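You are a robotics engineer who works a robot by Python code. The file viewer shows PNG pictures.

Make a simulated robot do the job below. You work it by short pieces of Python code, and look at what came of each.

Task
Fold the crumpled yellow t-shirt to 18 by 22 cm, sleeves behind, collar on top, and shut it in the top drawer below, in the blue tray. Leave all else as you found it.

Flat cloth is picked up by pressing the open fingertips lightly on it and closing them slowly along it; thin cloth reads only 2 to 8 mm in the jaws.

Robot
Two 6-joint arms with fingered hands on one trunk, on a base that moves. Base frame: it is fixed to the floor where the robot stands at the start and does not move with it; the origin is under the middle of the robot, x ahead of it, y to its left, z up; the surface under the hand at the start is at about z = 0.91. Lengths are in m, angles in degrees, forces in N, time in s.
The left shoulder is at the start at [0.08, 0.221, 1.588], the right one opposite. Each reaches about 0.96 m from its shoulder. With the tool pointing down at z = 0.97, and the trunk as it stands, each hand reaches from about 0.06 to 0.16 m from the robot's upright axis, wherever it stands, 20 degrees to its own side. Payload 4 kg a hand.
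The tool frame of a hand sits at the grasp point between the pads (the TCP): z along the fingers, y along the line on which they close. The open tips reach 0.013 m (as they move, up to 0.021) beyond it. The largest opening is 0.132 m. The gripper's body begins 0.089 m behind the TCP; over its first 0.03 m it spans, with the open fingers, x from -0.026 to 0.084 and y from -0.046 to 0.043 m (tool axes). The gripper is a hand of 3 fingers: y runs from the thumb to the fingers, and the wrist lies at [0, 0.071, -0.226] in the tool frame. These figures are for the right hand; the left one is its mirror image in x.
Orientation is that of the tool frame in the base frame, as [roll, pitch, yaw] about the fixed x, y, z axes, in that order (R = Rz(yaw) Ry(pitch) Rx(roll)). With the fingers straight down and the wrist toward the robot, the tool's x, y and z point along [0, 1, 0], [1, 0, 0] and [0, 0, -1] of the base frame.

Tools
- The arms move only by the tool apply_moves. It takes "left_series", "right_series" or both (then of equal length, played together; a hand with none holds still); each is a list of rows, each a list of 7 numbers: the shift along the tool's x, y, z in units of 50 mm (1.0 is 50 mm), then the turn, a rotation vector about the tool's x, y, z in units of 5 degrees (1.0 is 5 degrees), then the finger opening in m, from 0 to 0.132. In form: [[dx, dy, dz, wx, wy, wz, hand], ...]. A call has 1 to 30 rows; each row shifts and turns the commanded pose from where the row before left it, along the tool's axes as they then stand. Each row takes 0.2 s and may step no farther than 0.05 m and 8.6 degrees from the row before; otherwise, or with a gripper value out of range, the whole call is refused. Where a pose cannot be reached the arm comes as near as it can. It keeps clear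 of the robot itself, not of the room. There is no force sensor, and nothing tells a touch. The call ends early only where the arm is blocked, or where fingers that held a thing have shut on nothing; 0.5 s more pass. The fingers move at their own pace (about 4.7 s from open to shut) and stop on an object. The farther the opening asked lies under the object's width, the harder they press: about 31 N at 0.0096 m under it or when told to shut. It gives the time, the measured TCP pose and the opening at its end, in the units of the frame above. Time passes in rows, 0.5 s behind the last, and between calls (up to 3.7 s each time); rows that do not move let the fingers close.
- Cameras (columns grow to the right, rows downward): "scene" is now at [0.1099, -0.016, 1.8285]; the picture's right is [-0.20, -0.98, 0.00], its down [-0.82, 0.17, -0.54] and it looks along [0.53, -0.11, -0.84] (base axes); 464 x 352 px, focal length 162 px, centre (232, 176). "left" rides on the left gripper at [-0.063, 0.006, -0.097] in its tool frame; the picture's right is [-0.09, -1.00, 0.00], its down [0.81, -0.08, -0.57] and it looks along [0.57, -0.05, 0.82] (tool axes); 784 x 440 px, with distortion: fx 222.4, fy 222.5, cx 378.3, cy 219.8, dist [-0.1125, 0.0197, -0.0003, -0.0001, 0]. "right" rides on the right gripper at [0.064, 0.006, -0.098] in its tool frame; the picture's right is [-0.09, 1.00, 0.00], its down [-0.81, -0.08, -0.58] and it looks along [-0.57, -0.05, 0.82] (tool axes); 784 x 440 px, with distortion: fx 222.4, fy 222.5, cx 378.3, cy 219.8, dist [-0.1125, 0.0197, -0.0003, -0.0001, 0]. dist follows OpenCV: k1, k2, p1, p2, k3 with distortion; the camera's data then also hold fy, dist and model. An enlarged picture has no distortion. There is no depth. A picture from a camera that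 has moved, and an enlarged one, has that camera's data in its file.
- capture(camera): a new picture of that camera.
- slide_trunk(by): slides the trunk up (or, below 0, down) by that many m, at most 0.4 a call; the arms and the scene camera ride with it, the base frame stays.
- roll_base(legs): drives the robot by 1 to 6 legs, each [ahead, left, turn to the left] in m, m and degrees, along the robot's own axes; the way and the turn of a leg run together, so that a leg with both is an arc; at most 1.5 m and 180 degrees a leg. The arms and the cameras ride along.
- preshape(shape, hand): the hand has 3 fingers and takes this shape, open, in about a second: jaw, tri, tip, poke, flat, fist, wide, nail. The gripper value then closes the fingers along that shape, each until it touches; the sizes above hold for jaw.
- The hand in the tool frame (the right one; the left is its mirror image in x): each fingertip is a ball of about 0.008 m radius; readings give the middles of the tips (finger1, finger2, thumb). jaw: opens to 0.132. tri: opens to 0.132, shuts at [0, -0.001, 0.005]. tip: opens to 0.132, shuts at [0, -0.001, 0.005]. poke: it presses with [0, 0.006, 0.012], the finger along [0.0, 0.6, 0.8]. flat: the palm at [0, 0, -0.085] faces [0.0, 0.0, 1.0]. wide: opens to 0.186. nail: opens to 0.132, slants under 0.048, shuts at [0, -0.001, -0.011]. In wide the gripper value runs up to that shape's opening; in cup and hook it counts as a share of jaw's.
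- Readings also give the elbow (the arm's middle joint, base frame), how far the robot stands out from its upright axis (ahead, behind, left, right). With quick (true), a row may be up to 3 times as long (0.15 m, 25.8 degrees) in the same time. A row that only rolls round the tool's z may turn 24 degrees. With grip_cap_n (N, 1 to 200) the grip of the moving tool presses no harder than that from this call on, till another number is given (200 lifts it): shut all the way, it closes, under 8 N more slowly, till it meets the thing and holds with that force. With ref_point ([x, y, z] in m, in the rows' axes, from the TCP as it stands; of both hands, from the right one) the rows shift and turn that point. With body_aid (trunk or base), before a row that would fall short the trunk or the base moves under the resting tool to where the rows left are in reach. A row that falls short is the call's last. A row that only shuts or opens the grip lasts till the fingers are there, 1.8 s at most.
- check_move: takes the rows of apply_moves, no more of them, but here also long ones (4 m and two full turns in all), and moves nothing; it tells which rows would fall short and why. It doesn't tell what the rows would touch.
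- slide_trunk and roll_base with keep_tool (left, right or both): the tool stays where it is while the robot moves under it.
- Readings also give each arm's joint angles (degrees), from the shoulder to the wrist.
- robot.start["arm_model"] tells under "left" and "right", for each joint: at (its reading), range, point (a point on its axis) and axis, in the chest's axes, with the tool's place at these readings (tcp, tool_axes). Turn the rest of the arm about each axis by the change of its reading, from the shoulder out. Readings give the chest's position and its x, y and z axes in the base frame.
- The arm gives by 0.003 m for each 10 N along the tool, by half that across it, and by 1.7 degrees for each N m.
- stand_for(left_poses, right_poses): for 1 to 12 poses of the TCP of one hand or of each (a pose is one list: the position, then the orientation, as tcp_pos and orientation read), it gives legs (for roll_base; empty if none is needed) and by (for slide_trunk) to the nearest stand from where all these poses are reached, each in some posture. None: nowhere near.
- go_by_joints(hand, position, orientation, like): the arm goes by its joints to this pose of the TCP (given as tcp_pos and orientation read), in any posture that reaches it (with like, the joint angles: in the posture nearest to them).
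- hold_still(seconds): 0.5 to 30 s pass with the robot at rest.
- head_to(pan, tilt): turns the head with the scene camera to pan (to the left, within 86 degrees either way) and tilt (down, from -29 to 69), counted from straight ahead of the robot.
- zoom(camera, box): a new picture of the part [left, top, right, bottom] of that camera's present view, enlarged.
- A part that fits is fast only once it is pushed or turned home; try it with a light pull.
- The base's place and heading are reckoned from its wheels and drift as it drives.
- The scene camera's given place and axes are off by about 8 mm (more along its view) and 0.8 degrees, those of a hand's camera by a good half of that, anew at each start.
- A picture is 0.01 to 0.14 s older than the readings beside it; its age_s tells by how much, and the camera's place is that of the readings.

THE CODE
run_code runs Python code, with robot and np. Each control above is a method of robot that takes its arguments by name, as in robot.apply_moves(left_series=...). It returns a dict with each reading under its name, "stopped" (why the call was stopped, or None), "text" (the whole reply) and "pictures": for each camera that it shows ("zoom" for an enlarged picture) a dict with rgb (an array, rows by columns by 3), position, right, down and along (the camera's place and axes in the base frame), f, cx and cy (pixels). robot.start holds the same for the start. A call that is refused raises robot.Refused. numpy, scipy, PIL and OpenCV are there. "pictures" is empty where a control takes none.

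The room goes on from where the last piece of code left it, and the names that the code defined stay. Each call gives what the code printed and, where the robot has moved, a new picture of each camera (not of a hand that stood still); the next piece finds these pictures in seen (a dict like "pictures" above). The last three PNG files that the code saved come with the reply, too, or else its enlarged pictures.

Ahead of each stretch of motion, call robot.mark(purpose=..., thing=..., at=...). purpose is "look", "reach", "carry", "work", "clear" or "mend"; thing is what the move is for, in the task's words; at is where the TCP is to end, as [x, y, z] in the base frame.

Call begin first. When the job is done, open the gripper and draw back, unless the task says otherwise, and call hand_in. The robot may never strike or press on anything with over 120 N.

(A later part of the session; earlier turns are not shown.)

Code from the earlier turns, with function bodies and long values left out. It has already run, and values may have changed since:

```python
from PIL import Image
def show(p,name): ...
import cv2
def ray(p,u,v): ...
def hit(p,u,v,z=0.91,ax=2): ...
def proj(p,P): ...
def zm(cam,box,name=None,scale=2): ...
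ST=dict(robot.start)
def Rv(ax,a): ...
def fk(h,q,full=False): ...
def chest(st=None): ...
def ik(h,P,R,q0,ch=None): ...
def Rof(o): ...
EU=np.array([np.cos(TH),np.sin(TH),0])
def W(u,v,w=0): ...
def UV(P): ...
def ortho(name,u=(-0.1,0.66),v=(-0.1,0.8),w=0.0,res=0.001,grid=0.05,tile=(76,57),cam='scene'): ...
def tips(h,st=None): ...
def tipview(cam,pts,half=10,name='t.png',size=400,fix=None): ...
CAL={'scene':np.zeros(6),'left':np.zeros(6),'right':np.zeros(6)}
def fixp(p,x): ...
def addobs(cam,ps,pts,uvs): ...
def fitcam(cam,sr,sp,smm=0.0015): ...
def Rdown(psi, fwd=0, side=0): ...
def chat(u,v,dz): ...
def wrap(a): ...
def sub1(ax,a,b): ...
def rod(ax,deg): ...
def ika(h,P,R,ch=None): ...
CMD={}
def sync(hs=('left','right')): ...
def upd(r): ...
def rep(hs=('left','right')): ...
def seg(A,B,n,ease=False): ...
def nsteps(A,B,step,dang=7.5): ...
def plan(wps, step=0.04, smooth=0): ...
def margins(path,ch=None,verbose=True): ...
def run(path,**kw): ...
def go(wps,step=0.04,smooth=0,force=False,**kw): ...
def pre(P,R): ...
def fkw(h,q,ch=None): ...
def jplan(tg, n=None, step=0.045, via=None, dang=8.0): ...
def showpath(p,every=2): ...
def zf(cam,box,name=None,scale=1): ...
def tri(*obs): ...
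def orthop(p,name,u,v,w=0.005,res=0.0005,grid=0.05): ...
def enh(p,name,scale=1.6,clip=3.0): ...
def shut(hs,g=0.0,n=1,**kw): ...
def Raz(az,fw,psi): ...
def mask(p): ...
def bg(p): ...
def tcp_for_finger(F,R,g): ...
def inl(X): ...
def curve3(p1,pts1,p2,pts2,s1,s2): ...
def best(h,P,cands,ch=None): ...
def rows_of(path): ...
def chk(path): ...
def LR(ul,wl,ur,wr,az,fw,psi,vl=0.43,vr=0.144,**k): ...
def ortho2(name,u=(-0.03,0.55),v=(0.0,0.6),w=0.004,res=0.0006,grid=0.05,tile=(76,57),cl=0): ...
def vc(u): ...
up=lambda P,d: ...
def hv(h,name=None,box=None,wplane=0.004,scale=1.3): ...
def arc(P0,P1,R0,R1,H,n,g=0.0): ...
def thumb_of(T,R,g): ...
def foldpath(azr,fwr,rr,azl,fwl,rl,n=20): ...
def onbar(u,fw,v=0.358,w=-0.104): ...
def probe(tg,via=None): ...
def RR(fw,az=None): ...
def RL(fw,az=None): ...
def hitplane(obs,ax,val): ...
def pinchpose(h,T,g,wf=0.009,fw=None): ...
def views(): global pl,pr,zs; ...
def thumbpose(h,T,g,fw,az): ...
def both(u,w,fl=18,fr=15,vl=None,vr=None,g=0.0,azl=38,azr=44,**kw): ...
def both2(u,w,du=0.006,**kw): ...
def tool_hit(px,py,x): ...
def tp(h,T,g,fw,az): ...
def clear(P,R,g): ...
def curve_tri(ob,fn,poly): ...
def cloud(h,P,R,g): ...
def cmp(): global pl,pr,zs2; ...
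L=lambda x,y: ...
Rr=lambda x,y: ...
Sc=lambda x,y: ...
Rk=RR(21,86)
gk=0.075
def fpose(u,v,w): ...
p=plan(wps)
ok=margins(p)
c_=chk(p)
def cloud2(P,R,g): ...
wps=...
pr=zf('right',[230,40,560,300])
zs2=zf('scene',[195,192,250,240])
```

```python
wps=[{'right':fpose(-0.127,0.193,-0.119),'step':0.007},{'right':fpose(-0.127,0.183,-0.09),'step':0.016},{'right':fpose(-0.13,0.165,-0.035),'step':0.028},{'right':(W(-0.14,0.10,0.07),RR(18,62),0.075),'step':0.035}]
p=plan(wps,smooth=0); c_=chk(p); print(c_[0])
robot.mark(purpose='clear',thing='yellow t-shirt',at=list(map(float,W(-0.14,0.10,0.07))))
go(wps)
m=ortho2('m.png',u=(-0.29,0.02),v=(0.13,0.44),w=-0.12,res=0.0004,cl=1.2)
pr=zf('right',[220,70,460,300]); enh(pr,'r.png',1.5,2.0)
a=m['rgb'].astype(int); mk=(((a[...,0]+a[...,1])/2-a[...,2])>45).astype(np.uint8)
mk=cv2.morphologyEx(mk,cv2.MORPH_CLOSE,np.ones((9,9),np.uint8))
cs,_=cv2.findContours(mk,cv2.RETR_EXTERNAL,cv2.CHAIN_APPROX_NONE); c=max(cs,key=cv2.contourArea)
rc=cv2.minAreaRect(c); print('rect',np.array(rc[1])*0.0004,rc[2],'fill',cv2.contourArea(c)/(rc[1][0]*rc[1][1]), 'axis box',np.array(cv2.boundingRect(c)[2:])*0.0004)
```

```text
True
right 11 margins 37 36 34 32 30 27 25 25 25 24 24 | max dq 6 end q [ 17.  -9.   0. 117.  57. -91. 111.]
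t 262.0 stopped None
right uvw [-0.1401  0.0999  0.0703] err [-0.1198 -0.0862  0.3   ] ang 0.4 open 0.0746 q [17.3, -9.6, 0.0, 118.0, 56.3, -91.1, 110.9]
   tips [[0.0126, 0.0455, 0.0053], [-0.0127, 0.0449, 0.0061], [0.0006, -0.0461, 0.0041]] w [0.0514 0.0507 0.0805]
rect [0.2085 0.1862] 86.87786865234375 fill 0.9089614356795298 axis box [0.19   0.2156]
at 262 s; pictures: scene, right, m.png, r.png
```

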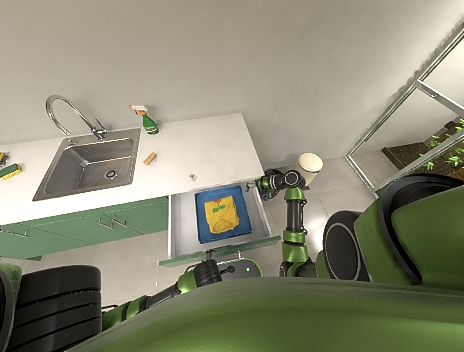

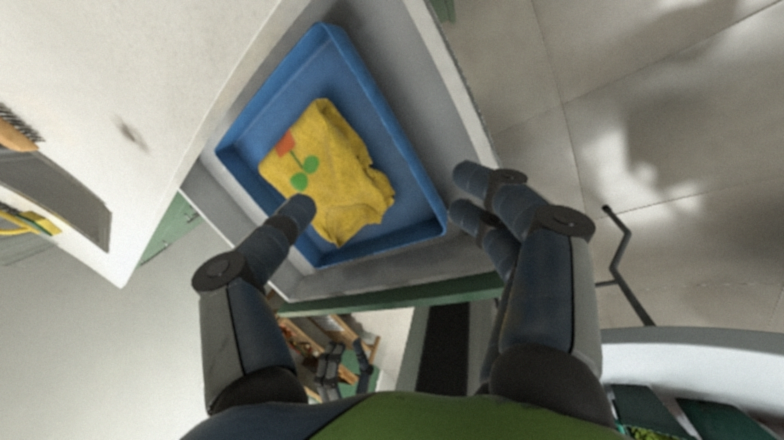

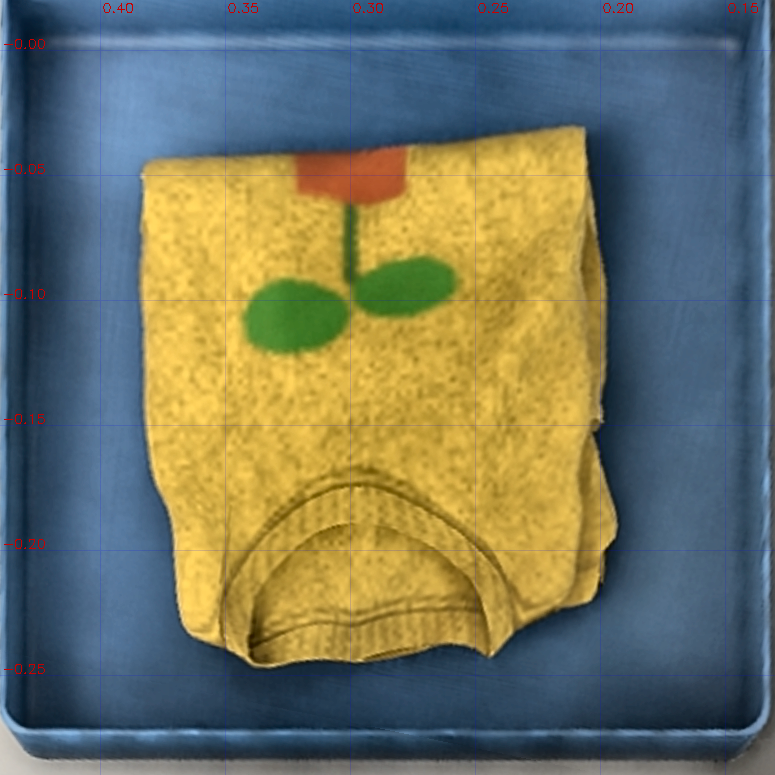

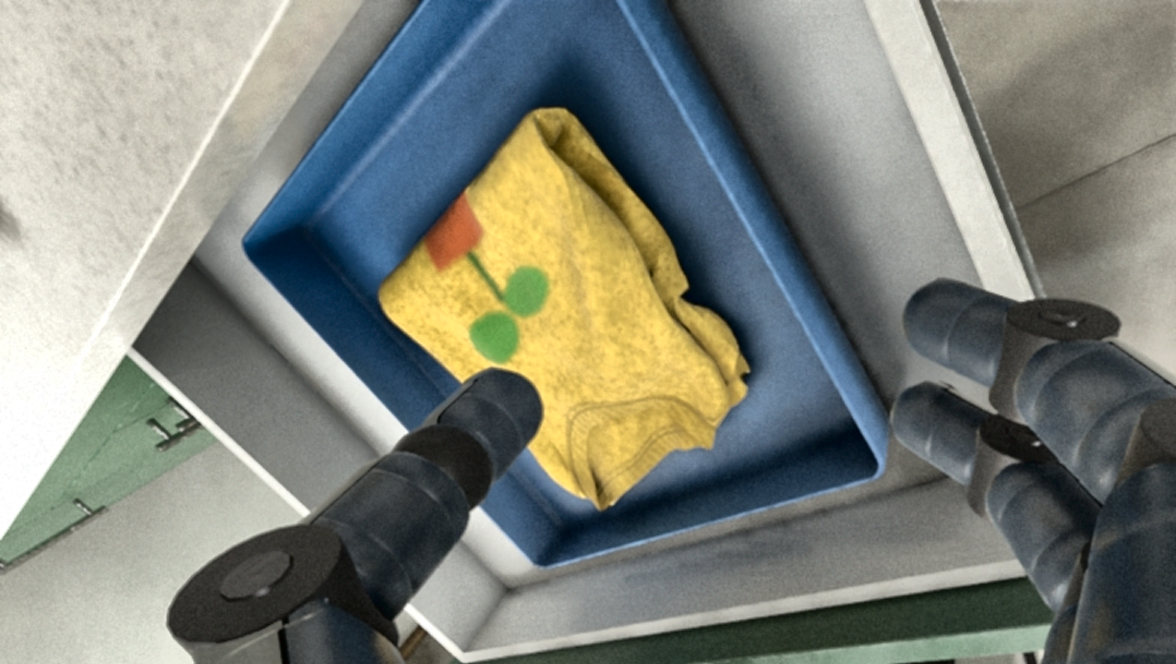

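```python
pl=zf('left',[380,0,560,240]); enh(pl,'l.png',1.5,2.0)
for u_ in (-0.395,-0.398,-0.401):
    q=proj(pl,[W(u_,v_,-0.104) for v_ in (0.25,0.3,0.36,0.41)])*1.5; print(u_,q.round())
Pb,Rb,_=onbar(-0.398,40)
pre=Pb-Rb@np.array([0,0,0.04])
wps=[{'left':(W(-0.418,0.357,-0.02),Raz(0,38,0),0.036),'step':0.028},{'left':(pre,Rb,0.036),'step':0.028},{'left':(Pb,Rb,0.03),'step':0.014}]
p=plan(wps,smooth=0); margins(p); print(chk(p)[0])
for P,R,g in p['left']:
    print(UV(P).round(3),'finger',UV(P+R@np.array([0,g/2+0.008,0.005]))[[0,2]].round(3),'thumb',UV(thumb_of(P,R,g))[[0,2]].round(3),'DIP',UV(P+R@np.array([0,g/2+0.028,-0.014]))[[0,2]].round(3))
```

```text
-0.395 [[635.  99.]
 [573. 301.]
 [520. 472.]
 [488. 577.]]
-0.398 [[646.  99.]
 [582. 303.]
 [528. 474.]
 [494. 580.]]
-0.401 [[657.  99.]
 [591. 304.]
 [535. 476.]
 [501. 582.]]
left 8 margins 18 18 17 17 16 19 22 25 | max dq 7 end q [-82. -31.   0. 107.   0. -76.  82.]
True
[-0.401  0.356  0.001] finger [-0.378  0.012] thumb [-0.421 -0.018] DIP [-0.374  0.04 ]
[-0.418  0.357 -0.02 ] finger [-0.394 -0.008] thumb [-0.437 -0.04 ] DIP [-0.39   0.019]
[-0.418  0.357 -0.041] finger [-0.394 -0.028] thumb [-0.437 -0.061] DIP [-0.39  -0.001]
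[-0.417  0.358 -0.061] finger [-0.394 -0.049] thumb [-0.436 -0.082] DIP [-0.39  -0.021]
[-0.417  0.358 -0.082] finger [-0.394 -0.069] thumb [-0.435 -0.103] DIP [-0.39  -0.041]
[-0.408  0.358 -0.092] finger [-0.386 -0.08 ] thumb [-0.426 -0.112] DIP [-0.383 -0.052]
[-0.399  0.358 -0.102] finger [-0.378 -0.091] thumb [-0.416 -0.122] DIP [-0.375 -0.063]
[-0.391  0.358 -0.112] finger [-0.37  -0.101] thumb [-0.407 -0.131] DIP [-0.367 -0.074]
at 262 s; pictures: scene, l.png
```

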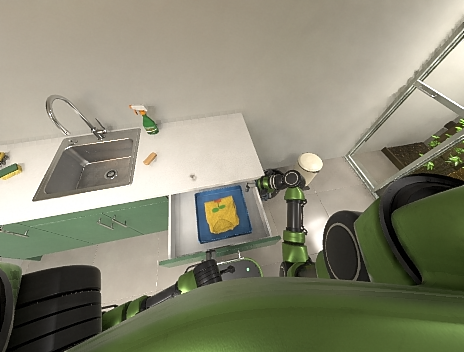

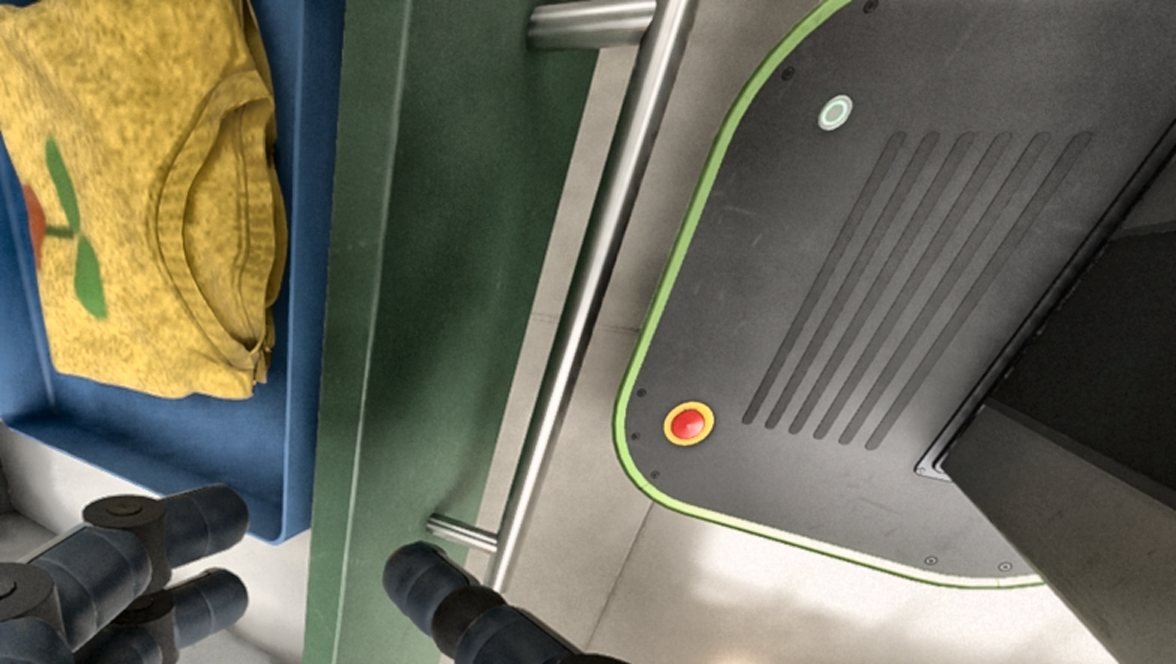

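```python
robot.mark(purpose='reach',thing='top drawer',at=list(map(float,Pb)))
run(plan(wps,smooth=1)); shut('left',0.0)
w2=[{'left':onbar(-0.37,43),'step':0.008},{'left':onbar(-0.33,48),'step':0.014},{'left':onbar(-0.20,62),'step':0.02},{'left':onbar(-0.08,70),'step':0.02},{'left':onbar(-0.03,71),'step':0.013}]
p=plan(w2); ok=margins(p); c_=chk(p); print(c_[0],len(p['left']))
if ok and c_[0] and not ST['stopped']:
    robot.mark(purpose='work',thing='top drawer',at=list(map(float,onbar(0.012,71)[0])))
    run(p); rep(['left'])
pl=zf('left',[150,40,600,380]); enh(pl,'l.png',1.3,2.0)
zs=zf('scene',[140,160,290,240]); enh(zs,'zs.png',2.4,2.0)
pr=zf('right',[200,0,600,300]); enh(pr,'r.png',1.3,2.0)
```

```text
t 265.7 stopped None
left uvw [-0.3928  0.3613 -0.1142] err [-1.5334  3.4979 -1.7735] ang 0.3 open 0.0 q [-83.3, -31.8, 0.0, 107.0, 0.2, -75.2, 83.6]
   tips [[-0.0115, 0.0024, 0.0034], [0.0119, 0.0026, 0.0037], [0.0004, -0.0041, 0.0034]] w [-0.1153 -0.1154 -0.1194]
left 25 margins 27 28 30 31 34 36 37 38 39 40 41 42 44 45 47 49 50 52 54 56 58 60 61 63 65 | max dq 4 end q [-28.  -1.   0.  70. -21. -43.  41.]
True 25
t 271.2 stopped None
left uvw [-0.023   0.3599 -0.1088] err [-3.2293  2.2125 -1.2188] ang 0.3 open 0.0 q [-28.3, -2.6, 0.0, 71.5, -21.1, -43.2, 40.5]
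   tips [[-0.0113, -0.0013, 0.0021], [0.0122, 0.0001, 0.0017], [0.0, 0.0003, 0.0005]] w [-0.1108 -0.1092 -0.1087]
at 271 s; pictures: scene, left, l.png, zs.png, r.png
```

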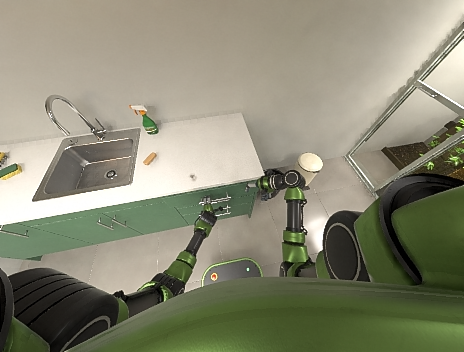

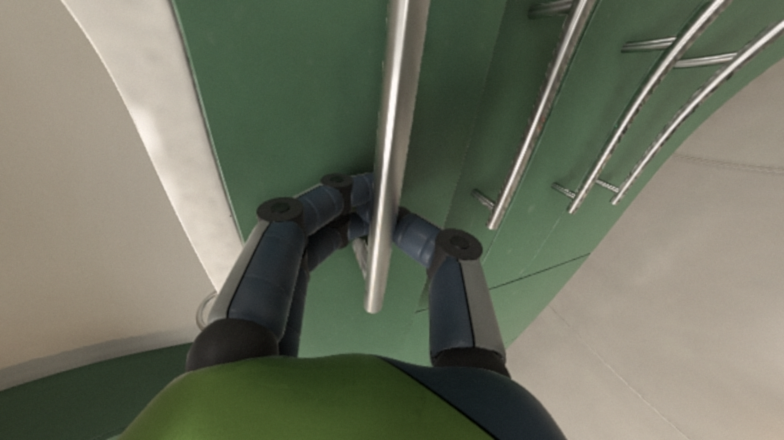

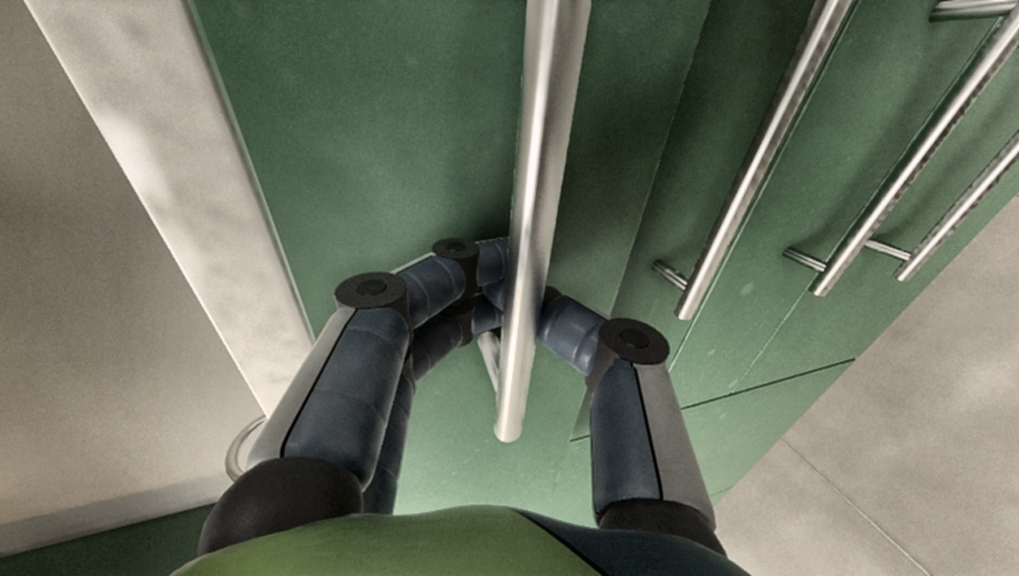

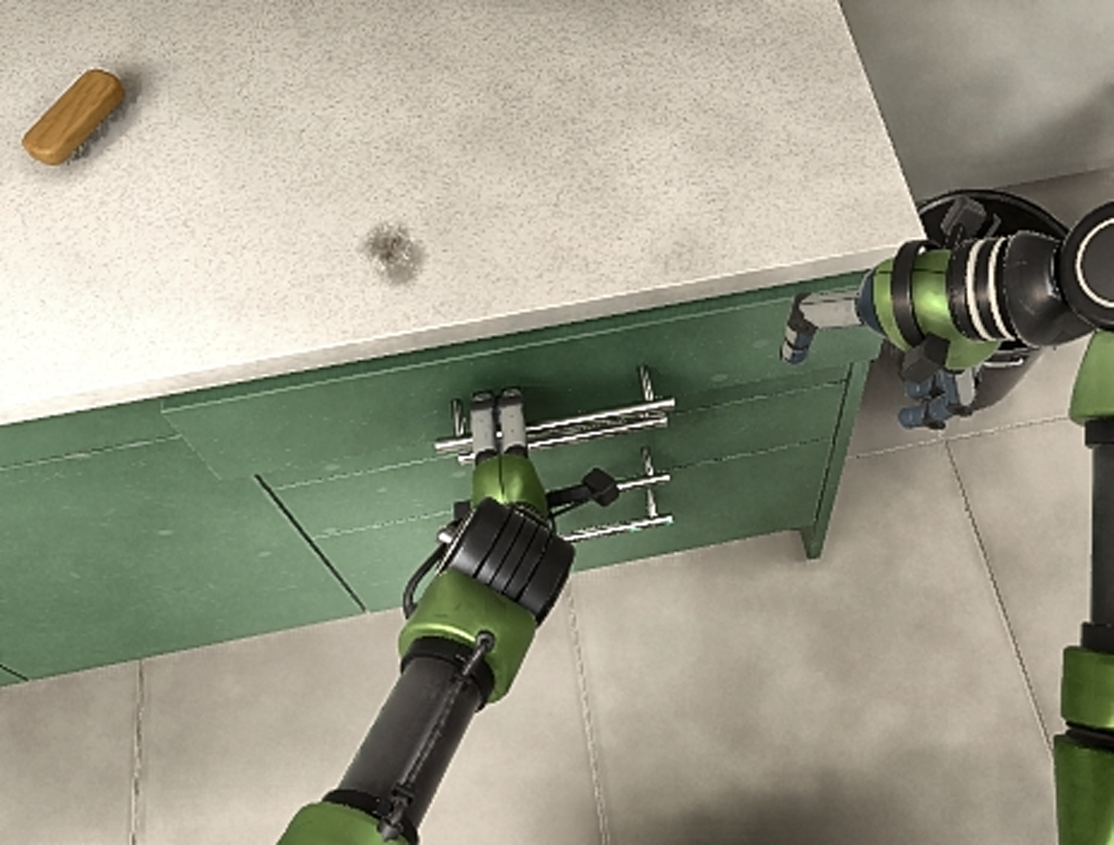

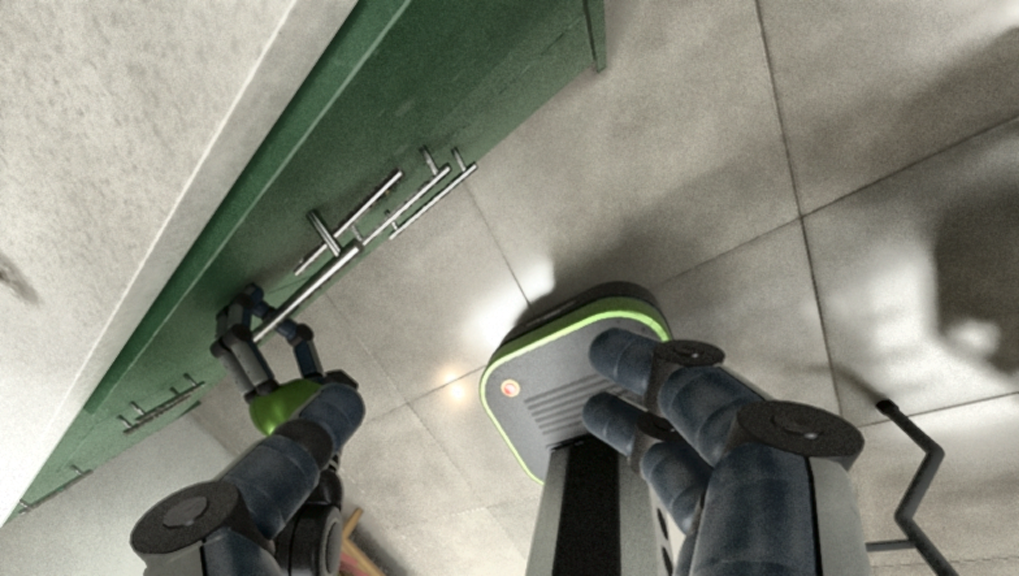

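```python
Sc=lambda x,y:(zs,(x+.5)/2.4-.5,(y+.5)/2.4-.5)
Rr=lambda x,y:(pr,(x+.5)/1.3-.5,(y+.5)/1.3-.5)
L=lambda x,y:(pl,(x+.5)/1.3-.5,(y+.5)/1.3-.5)
for nm,obs in [('top bar right end',(Sc(675,402),Rr(358,250))),('top bar left end',(Sc(436,446),L(508,432))),('2nd bar right end',(Sc(666,421),Rr(400,173))),('2nd bar left end',(Sc(459,459),L(684,316))),('top post foot',(Sc(644,368),Rr(311,213)))]:
    X,e=tri(*obs); print(nm,UV(X).round(4),e)
```

```text
top bar right end [-0.0528  0.2145 -0.0979] [1.1, 1.1]
top bar left end [-0.0497  0.416  -0.1034] [1.8, 1.8]
2nd bar right end [ 0.0001  0.2163 -0.2468] [0.3, 0.3]
2nd bar left end [ 0.0024  0.4168 -0.252 ] [1.4, 1.4]
top post foot [-0.0129  0.2342 -0.1029] [0.2, 0.2]
at 271 s; pictures: none, as the robot has not moved
```

```python
go([{'left':onbar(0.012,72),'step':0.011},{'left':onbar(0.0245,72),'step':0.0045}])
pl=zf('left',[150,40,600,380]); enh(pl,'l.png',1.3,2.0)
zs=zf('scene',[140,160,290,240]); enh(zs,'zs.png',2.4,2.0)
pr=zf('right',[200,0,600,300]); enh(pr,'r.png',1.3,2.0)
```

```text
left 7 margins 66 65 63 60 60 59 58 | max dq 2 end q [-24.   7.   0.  60. -21. -39.  38.]
t 273.1 stopped None
left uvw [ 0.029   0.3594 -0.109 ] err [-5.7913  2.0156 -1.6008] ang 0.4 open 0.0 q [-24.6, 5.2, 0.0, 61.9, -20.4, -39.6, 37.3]
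   tips [[-0.0118, -0.0006, 0.0017], [0.0121, 0.001, 0.0024], [0.0002, 0.001, 0.0]] w [-0.1101 -0.1088 -0.108 ]
at 273 s; pictures: scene, left, l.png, zs.png, r.png
```

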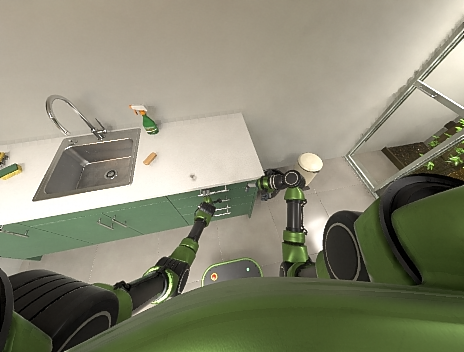

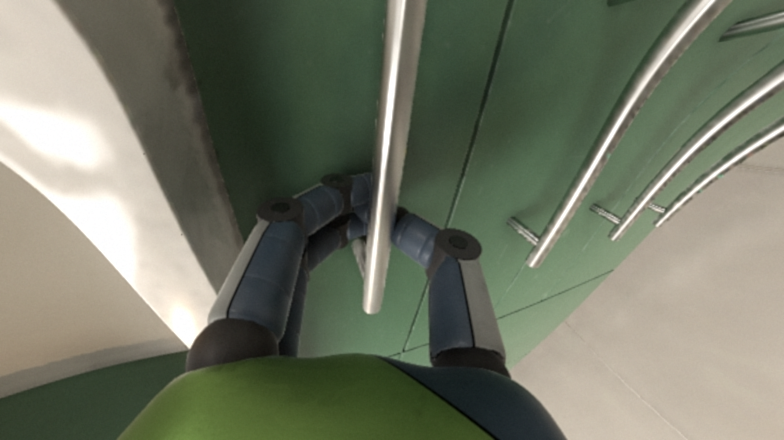

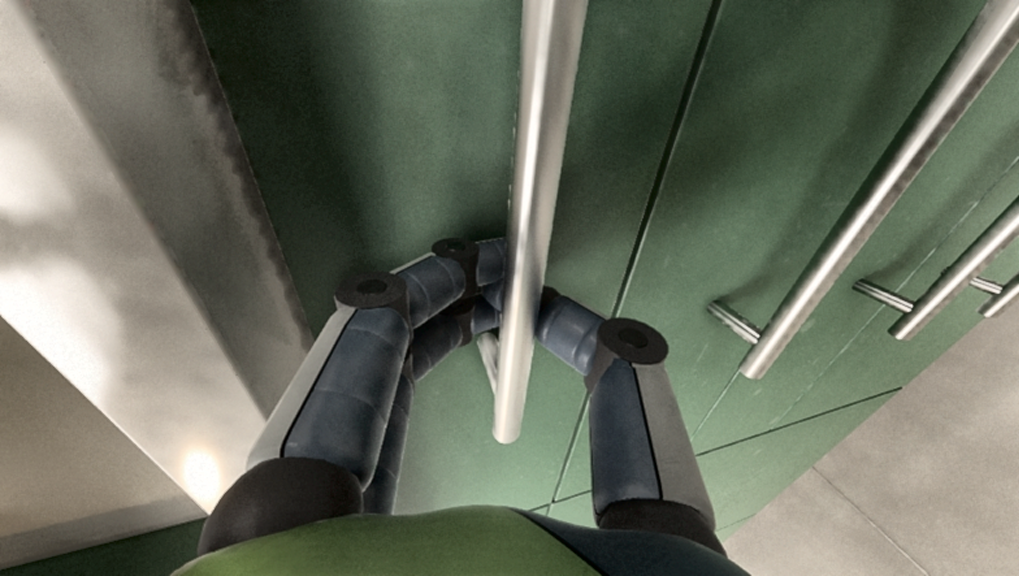

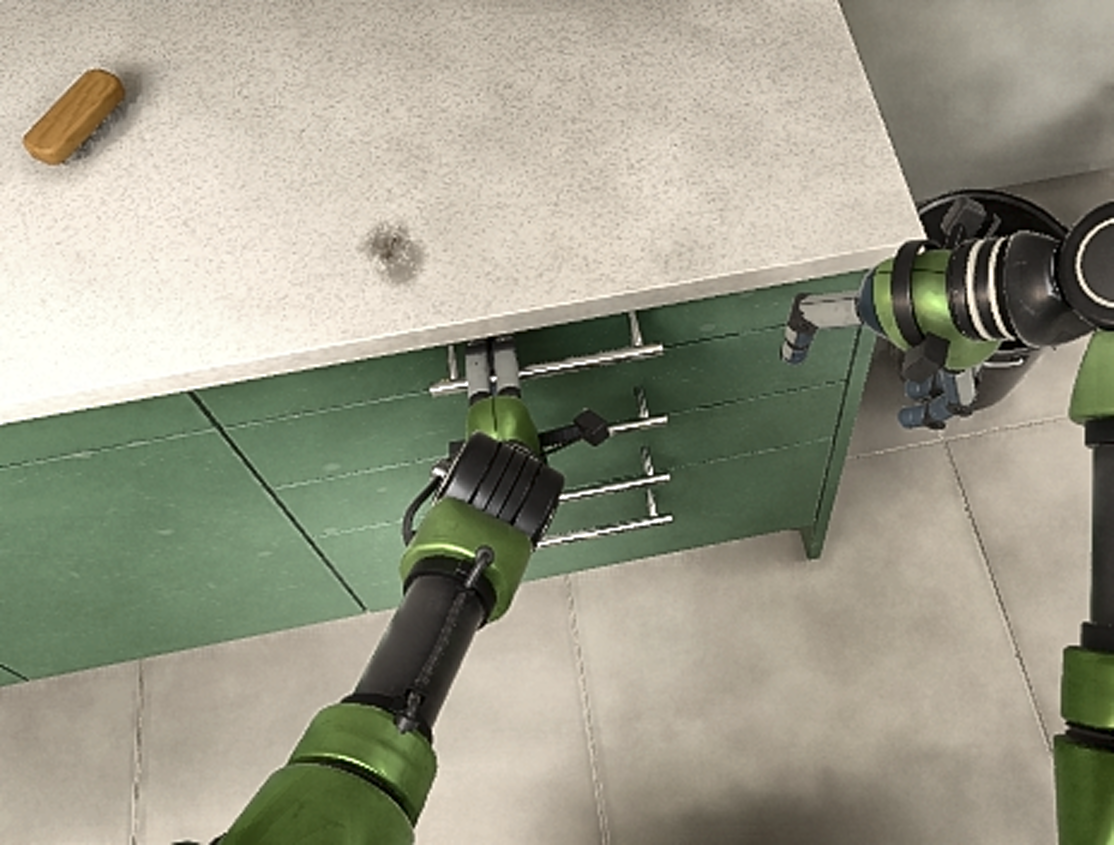

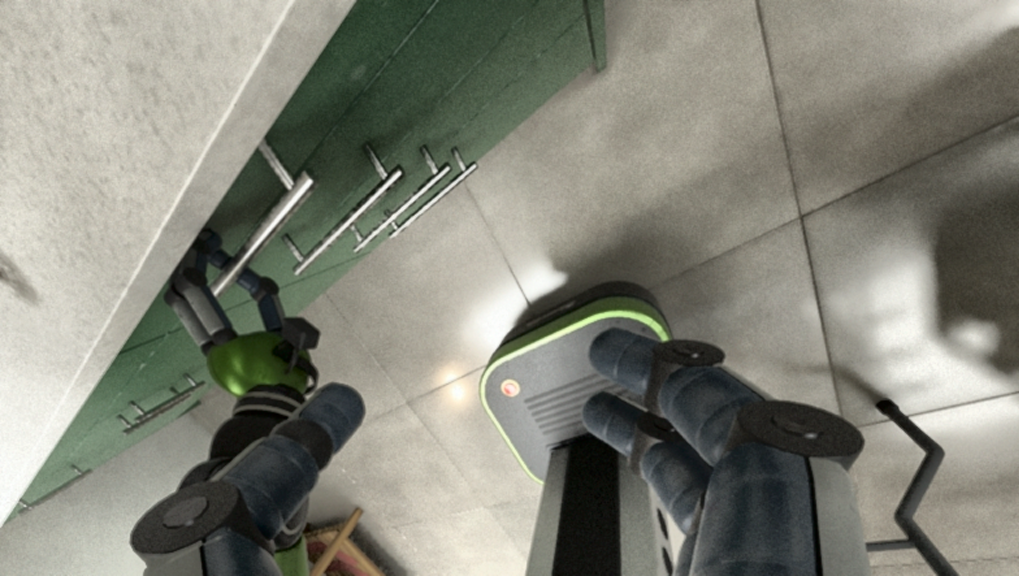

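```python
P0,R0_=CMD['left']
P1=P0-0.014*EU
robot.mark(purpose='clear',thing='top drawer',at=list(map(float,W(-0.19,0.40,-0.03))))
pth={'left':seg((P0,R0_,0.0),(P1,R0_,0.012),2)+[(P1,R0_,0.034)]}
run(pth); rep(['left'])
assert ST['left_opening']>0.028
wps=[{'left':(P1-R0_@np.array([0,0,0.055]),R0_,0.036),'step':0.018},{'left':(W(-0.19,0.40,-0.03),Raz(0,60,0),0.08),'step':0.03}]
p=plan(wps,smooth=1); ok=margins(p); c_=chk(p); print(c_[0])
if ok and c_[0]: run(p); rep()
zs=zf('scene',[140,160,290,240]); enh(zs,'zs.png',2.4,2.0)
pr=zf('right',[200,0,600,300]); enh(pr,'r.png',1.3,2.0)
pf=robot.capture(camera='scene')['pictures']['scene']; Image.fromarray(pf['rgb']).resize((464*3,352*3),Image.BICUBIC).save('s.png')
```

```text
t 275.5 stopped None
left uvw [ 0.0173  0.3589 -0.1067] err [-3.568   1.2522  0.6992] ang 0.2 open 0.033 q [-25.5, 3.1, 0.0, 64.5, -21.0, -40.2, 38.4]
   tips [[-0.0124, 0.0251, 0.0061], [0.0128, 0.0246, 0.0062], [-0.0005, -0.0258, 0.0058]] w [-0.0847 -0.0852 -0.133 ]
left 10 margins 64 66 64 61 57 53 49 45 40 35 | max dq 7 end q [-37. -28.   0. 112. -13. -68.  40.]
True
t 278.2 stopped None
left uvw [-0.1917  0.4018 -0.0298] err [-1.5522  1.9308  0.2   ] ang 0.4 open 0.0782 q [-37.1, -28.9, 0.0, 112.5, -12.8, -68.2, 40.3]
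   tips [[-0.0117, 0.0483, 0.005], [0.0118, 0.0479, 0.0049], [0.0, -0.0485, 0.0039]] w [ 0.0094  0.0091 -0.0736]
right uvw [-0.1399  0.0999  0.0704] err [ 0.0802 -0.0862  0.4   ] ang 0.5 open 0.0746 q [17.3, -9.6, 0.0, 118.0, 56.2, -91.1, 110.9]
   tips [[0.0126, 0.0455, 0.0053], [-0.0127, 0.0449, 0.0061], [0.0006, -0.0461, 0.0041]] w [0.0516 0.0509 0.0805]
at 278 s; pictures: scene, left, zs.png, r.png, s.png
```

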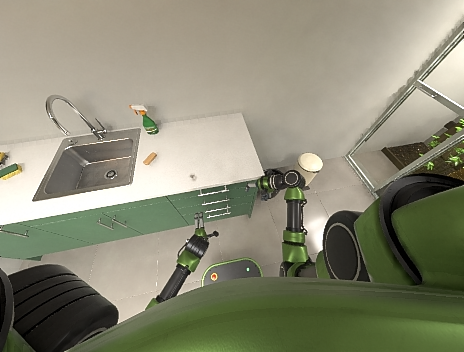

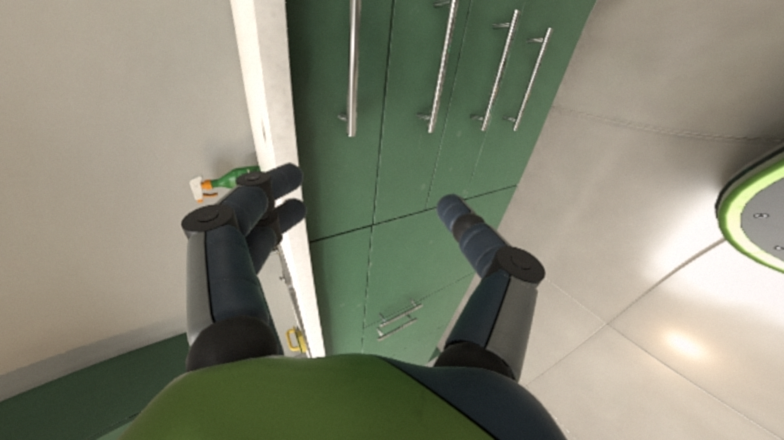

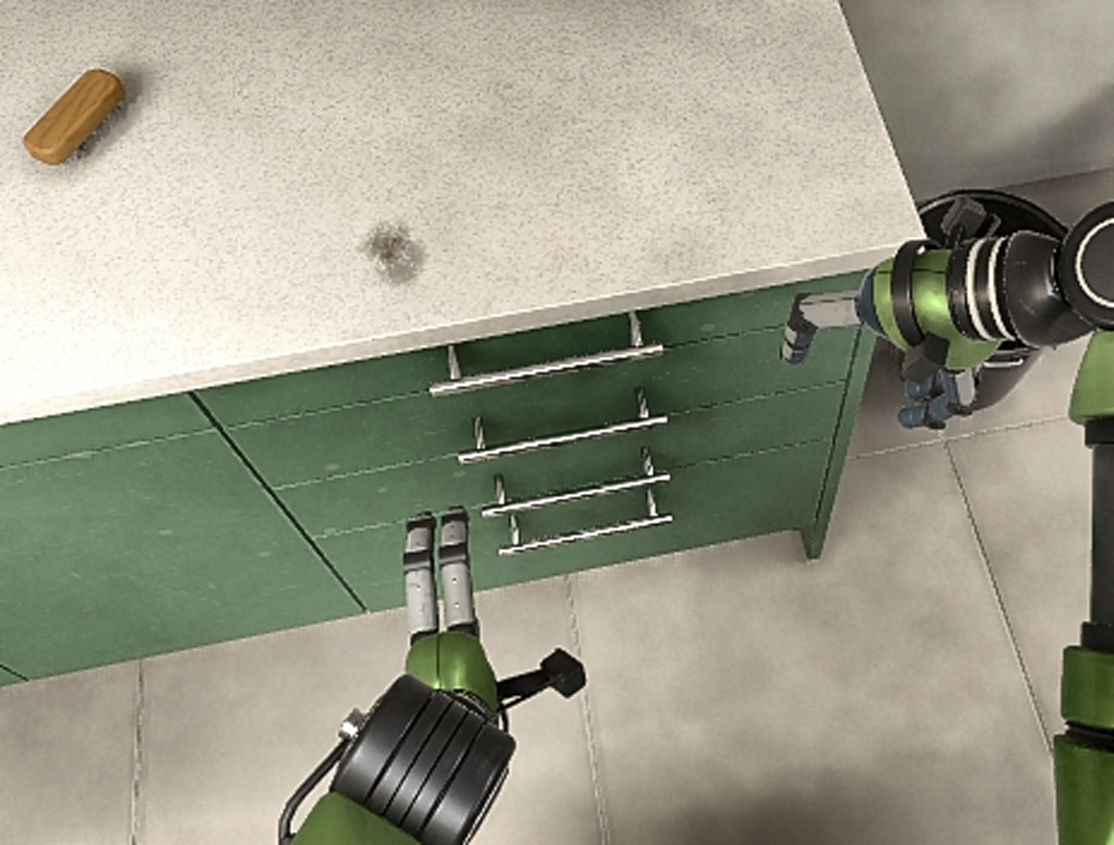

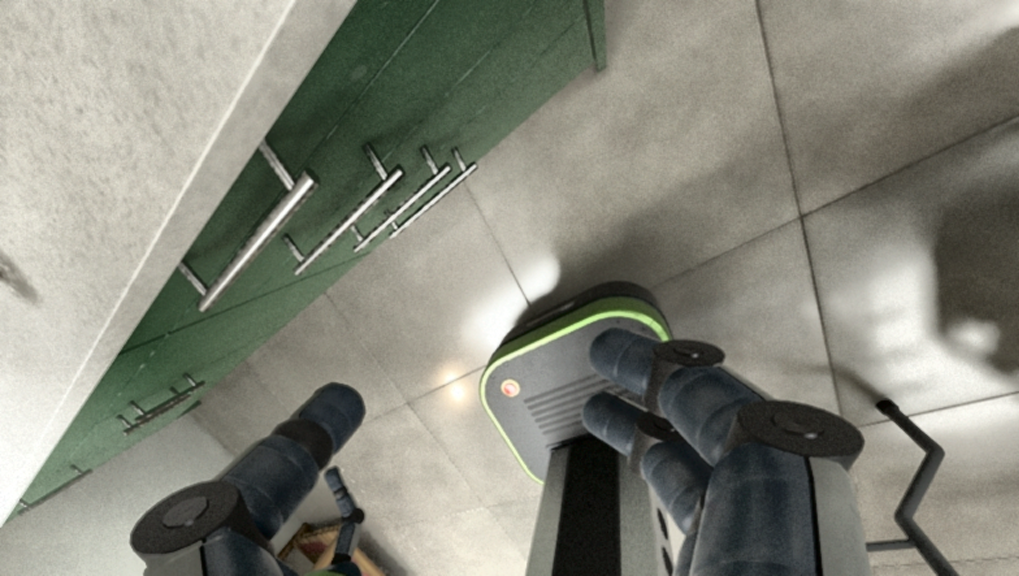

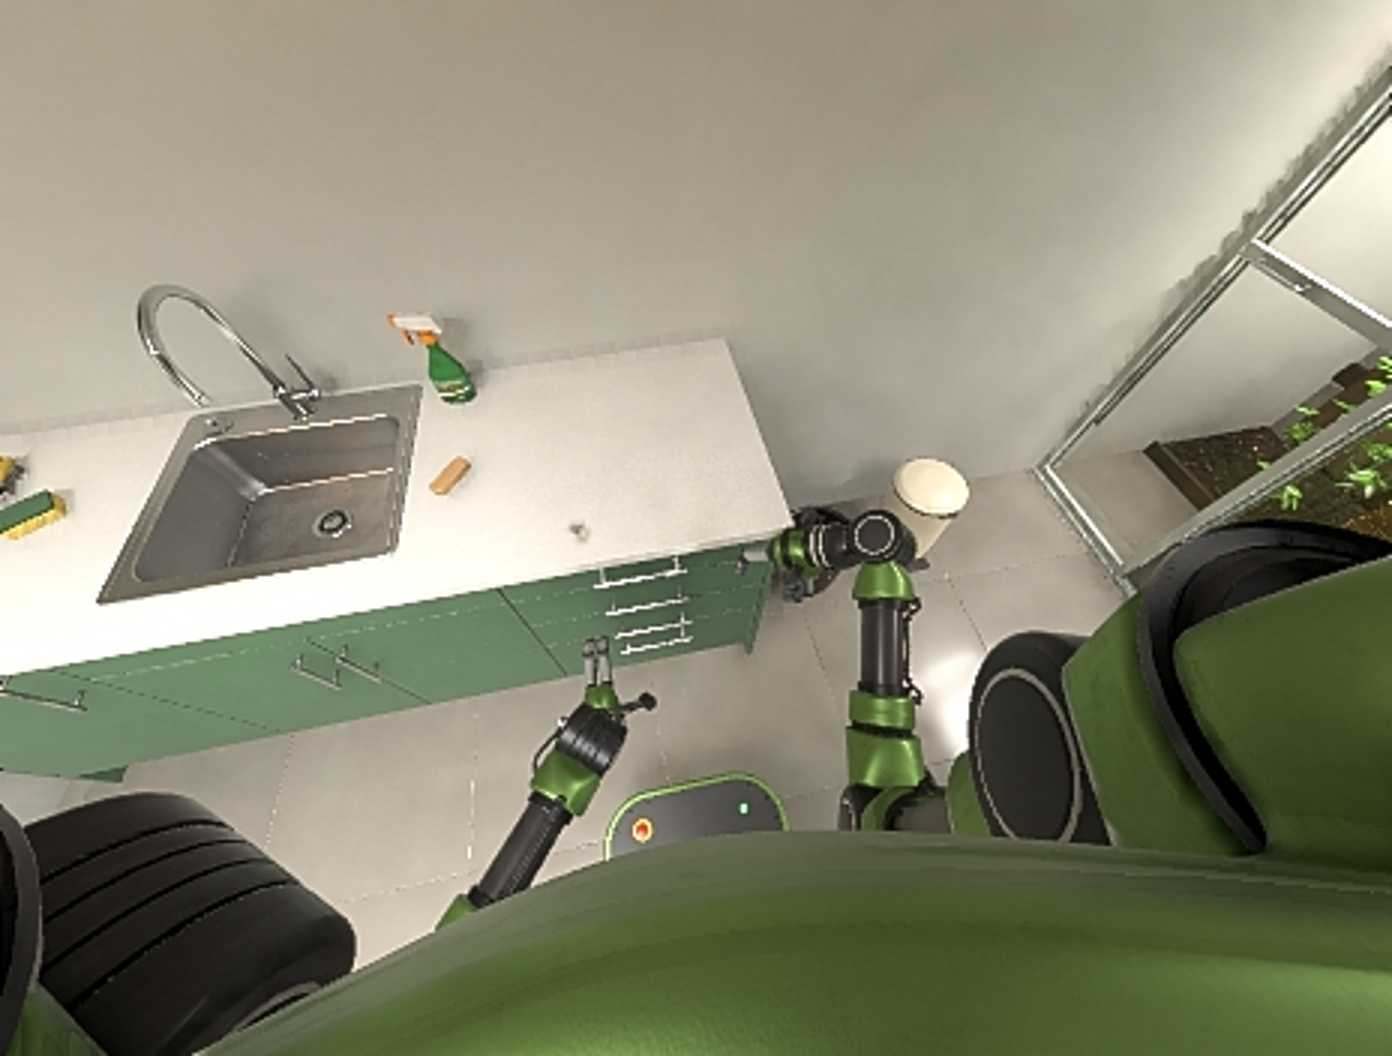

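```python
for nm,obs in [('top bar right end',(Sc(662,349),Rr(309,178))),('2nd bar right end',(Sc(666,421),Rr(400,173))),('top bar left end',(Sc(431,391),Rr(202,309))),('2nd left',(Sc(459,459),Rr(297,273)))]:
    X,e=tri(*obs); print(nm,UV(X).round(4),e)
Image.fromarray(robot.start['pictures']['scene']['rgb']).resize((464*3,352*3),Image.BICUBIC).save('start.png')
```

```text
top bar right end [ 0.0009  0.2162 -0.1003] [0.4, 0.4]
2nd bar right end [-0.0002  0.2165 -0.2465] [0.3, 0.3]
top bar left end [-0.0001  0.4147 -0.1009] [1.4, 1.4]
2nd left [ 0.0008  0.4158 -0.249 ] [1.3, 1.3]
at 278 s; pictures: start.png
```

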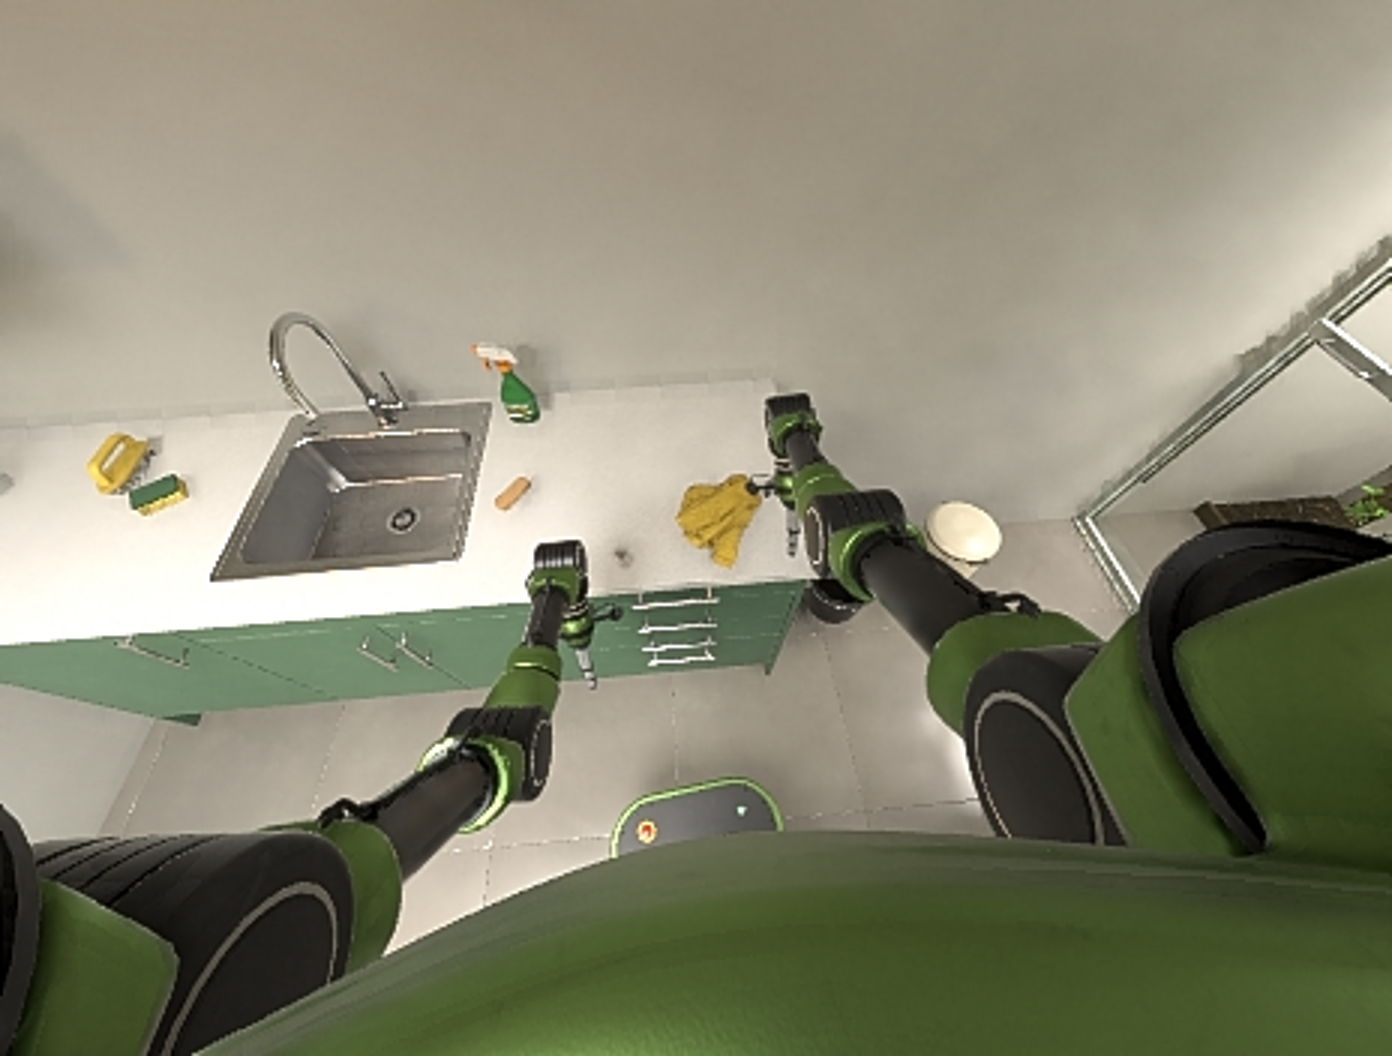

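Request:
hand_in()

```text
Handed in.
```

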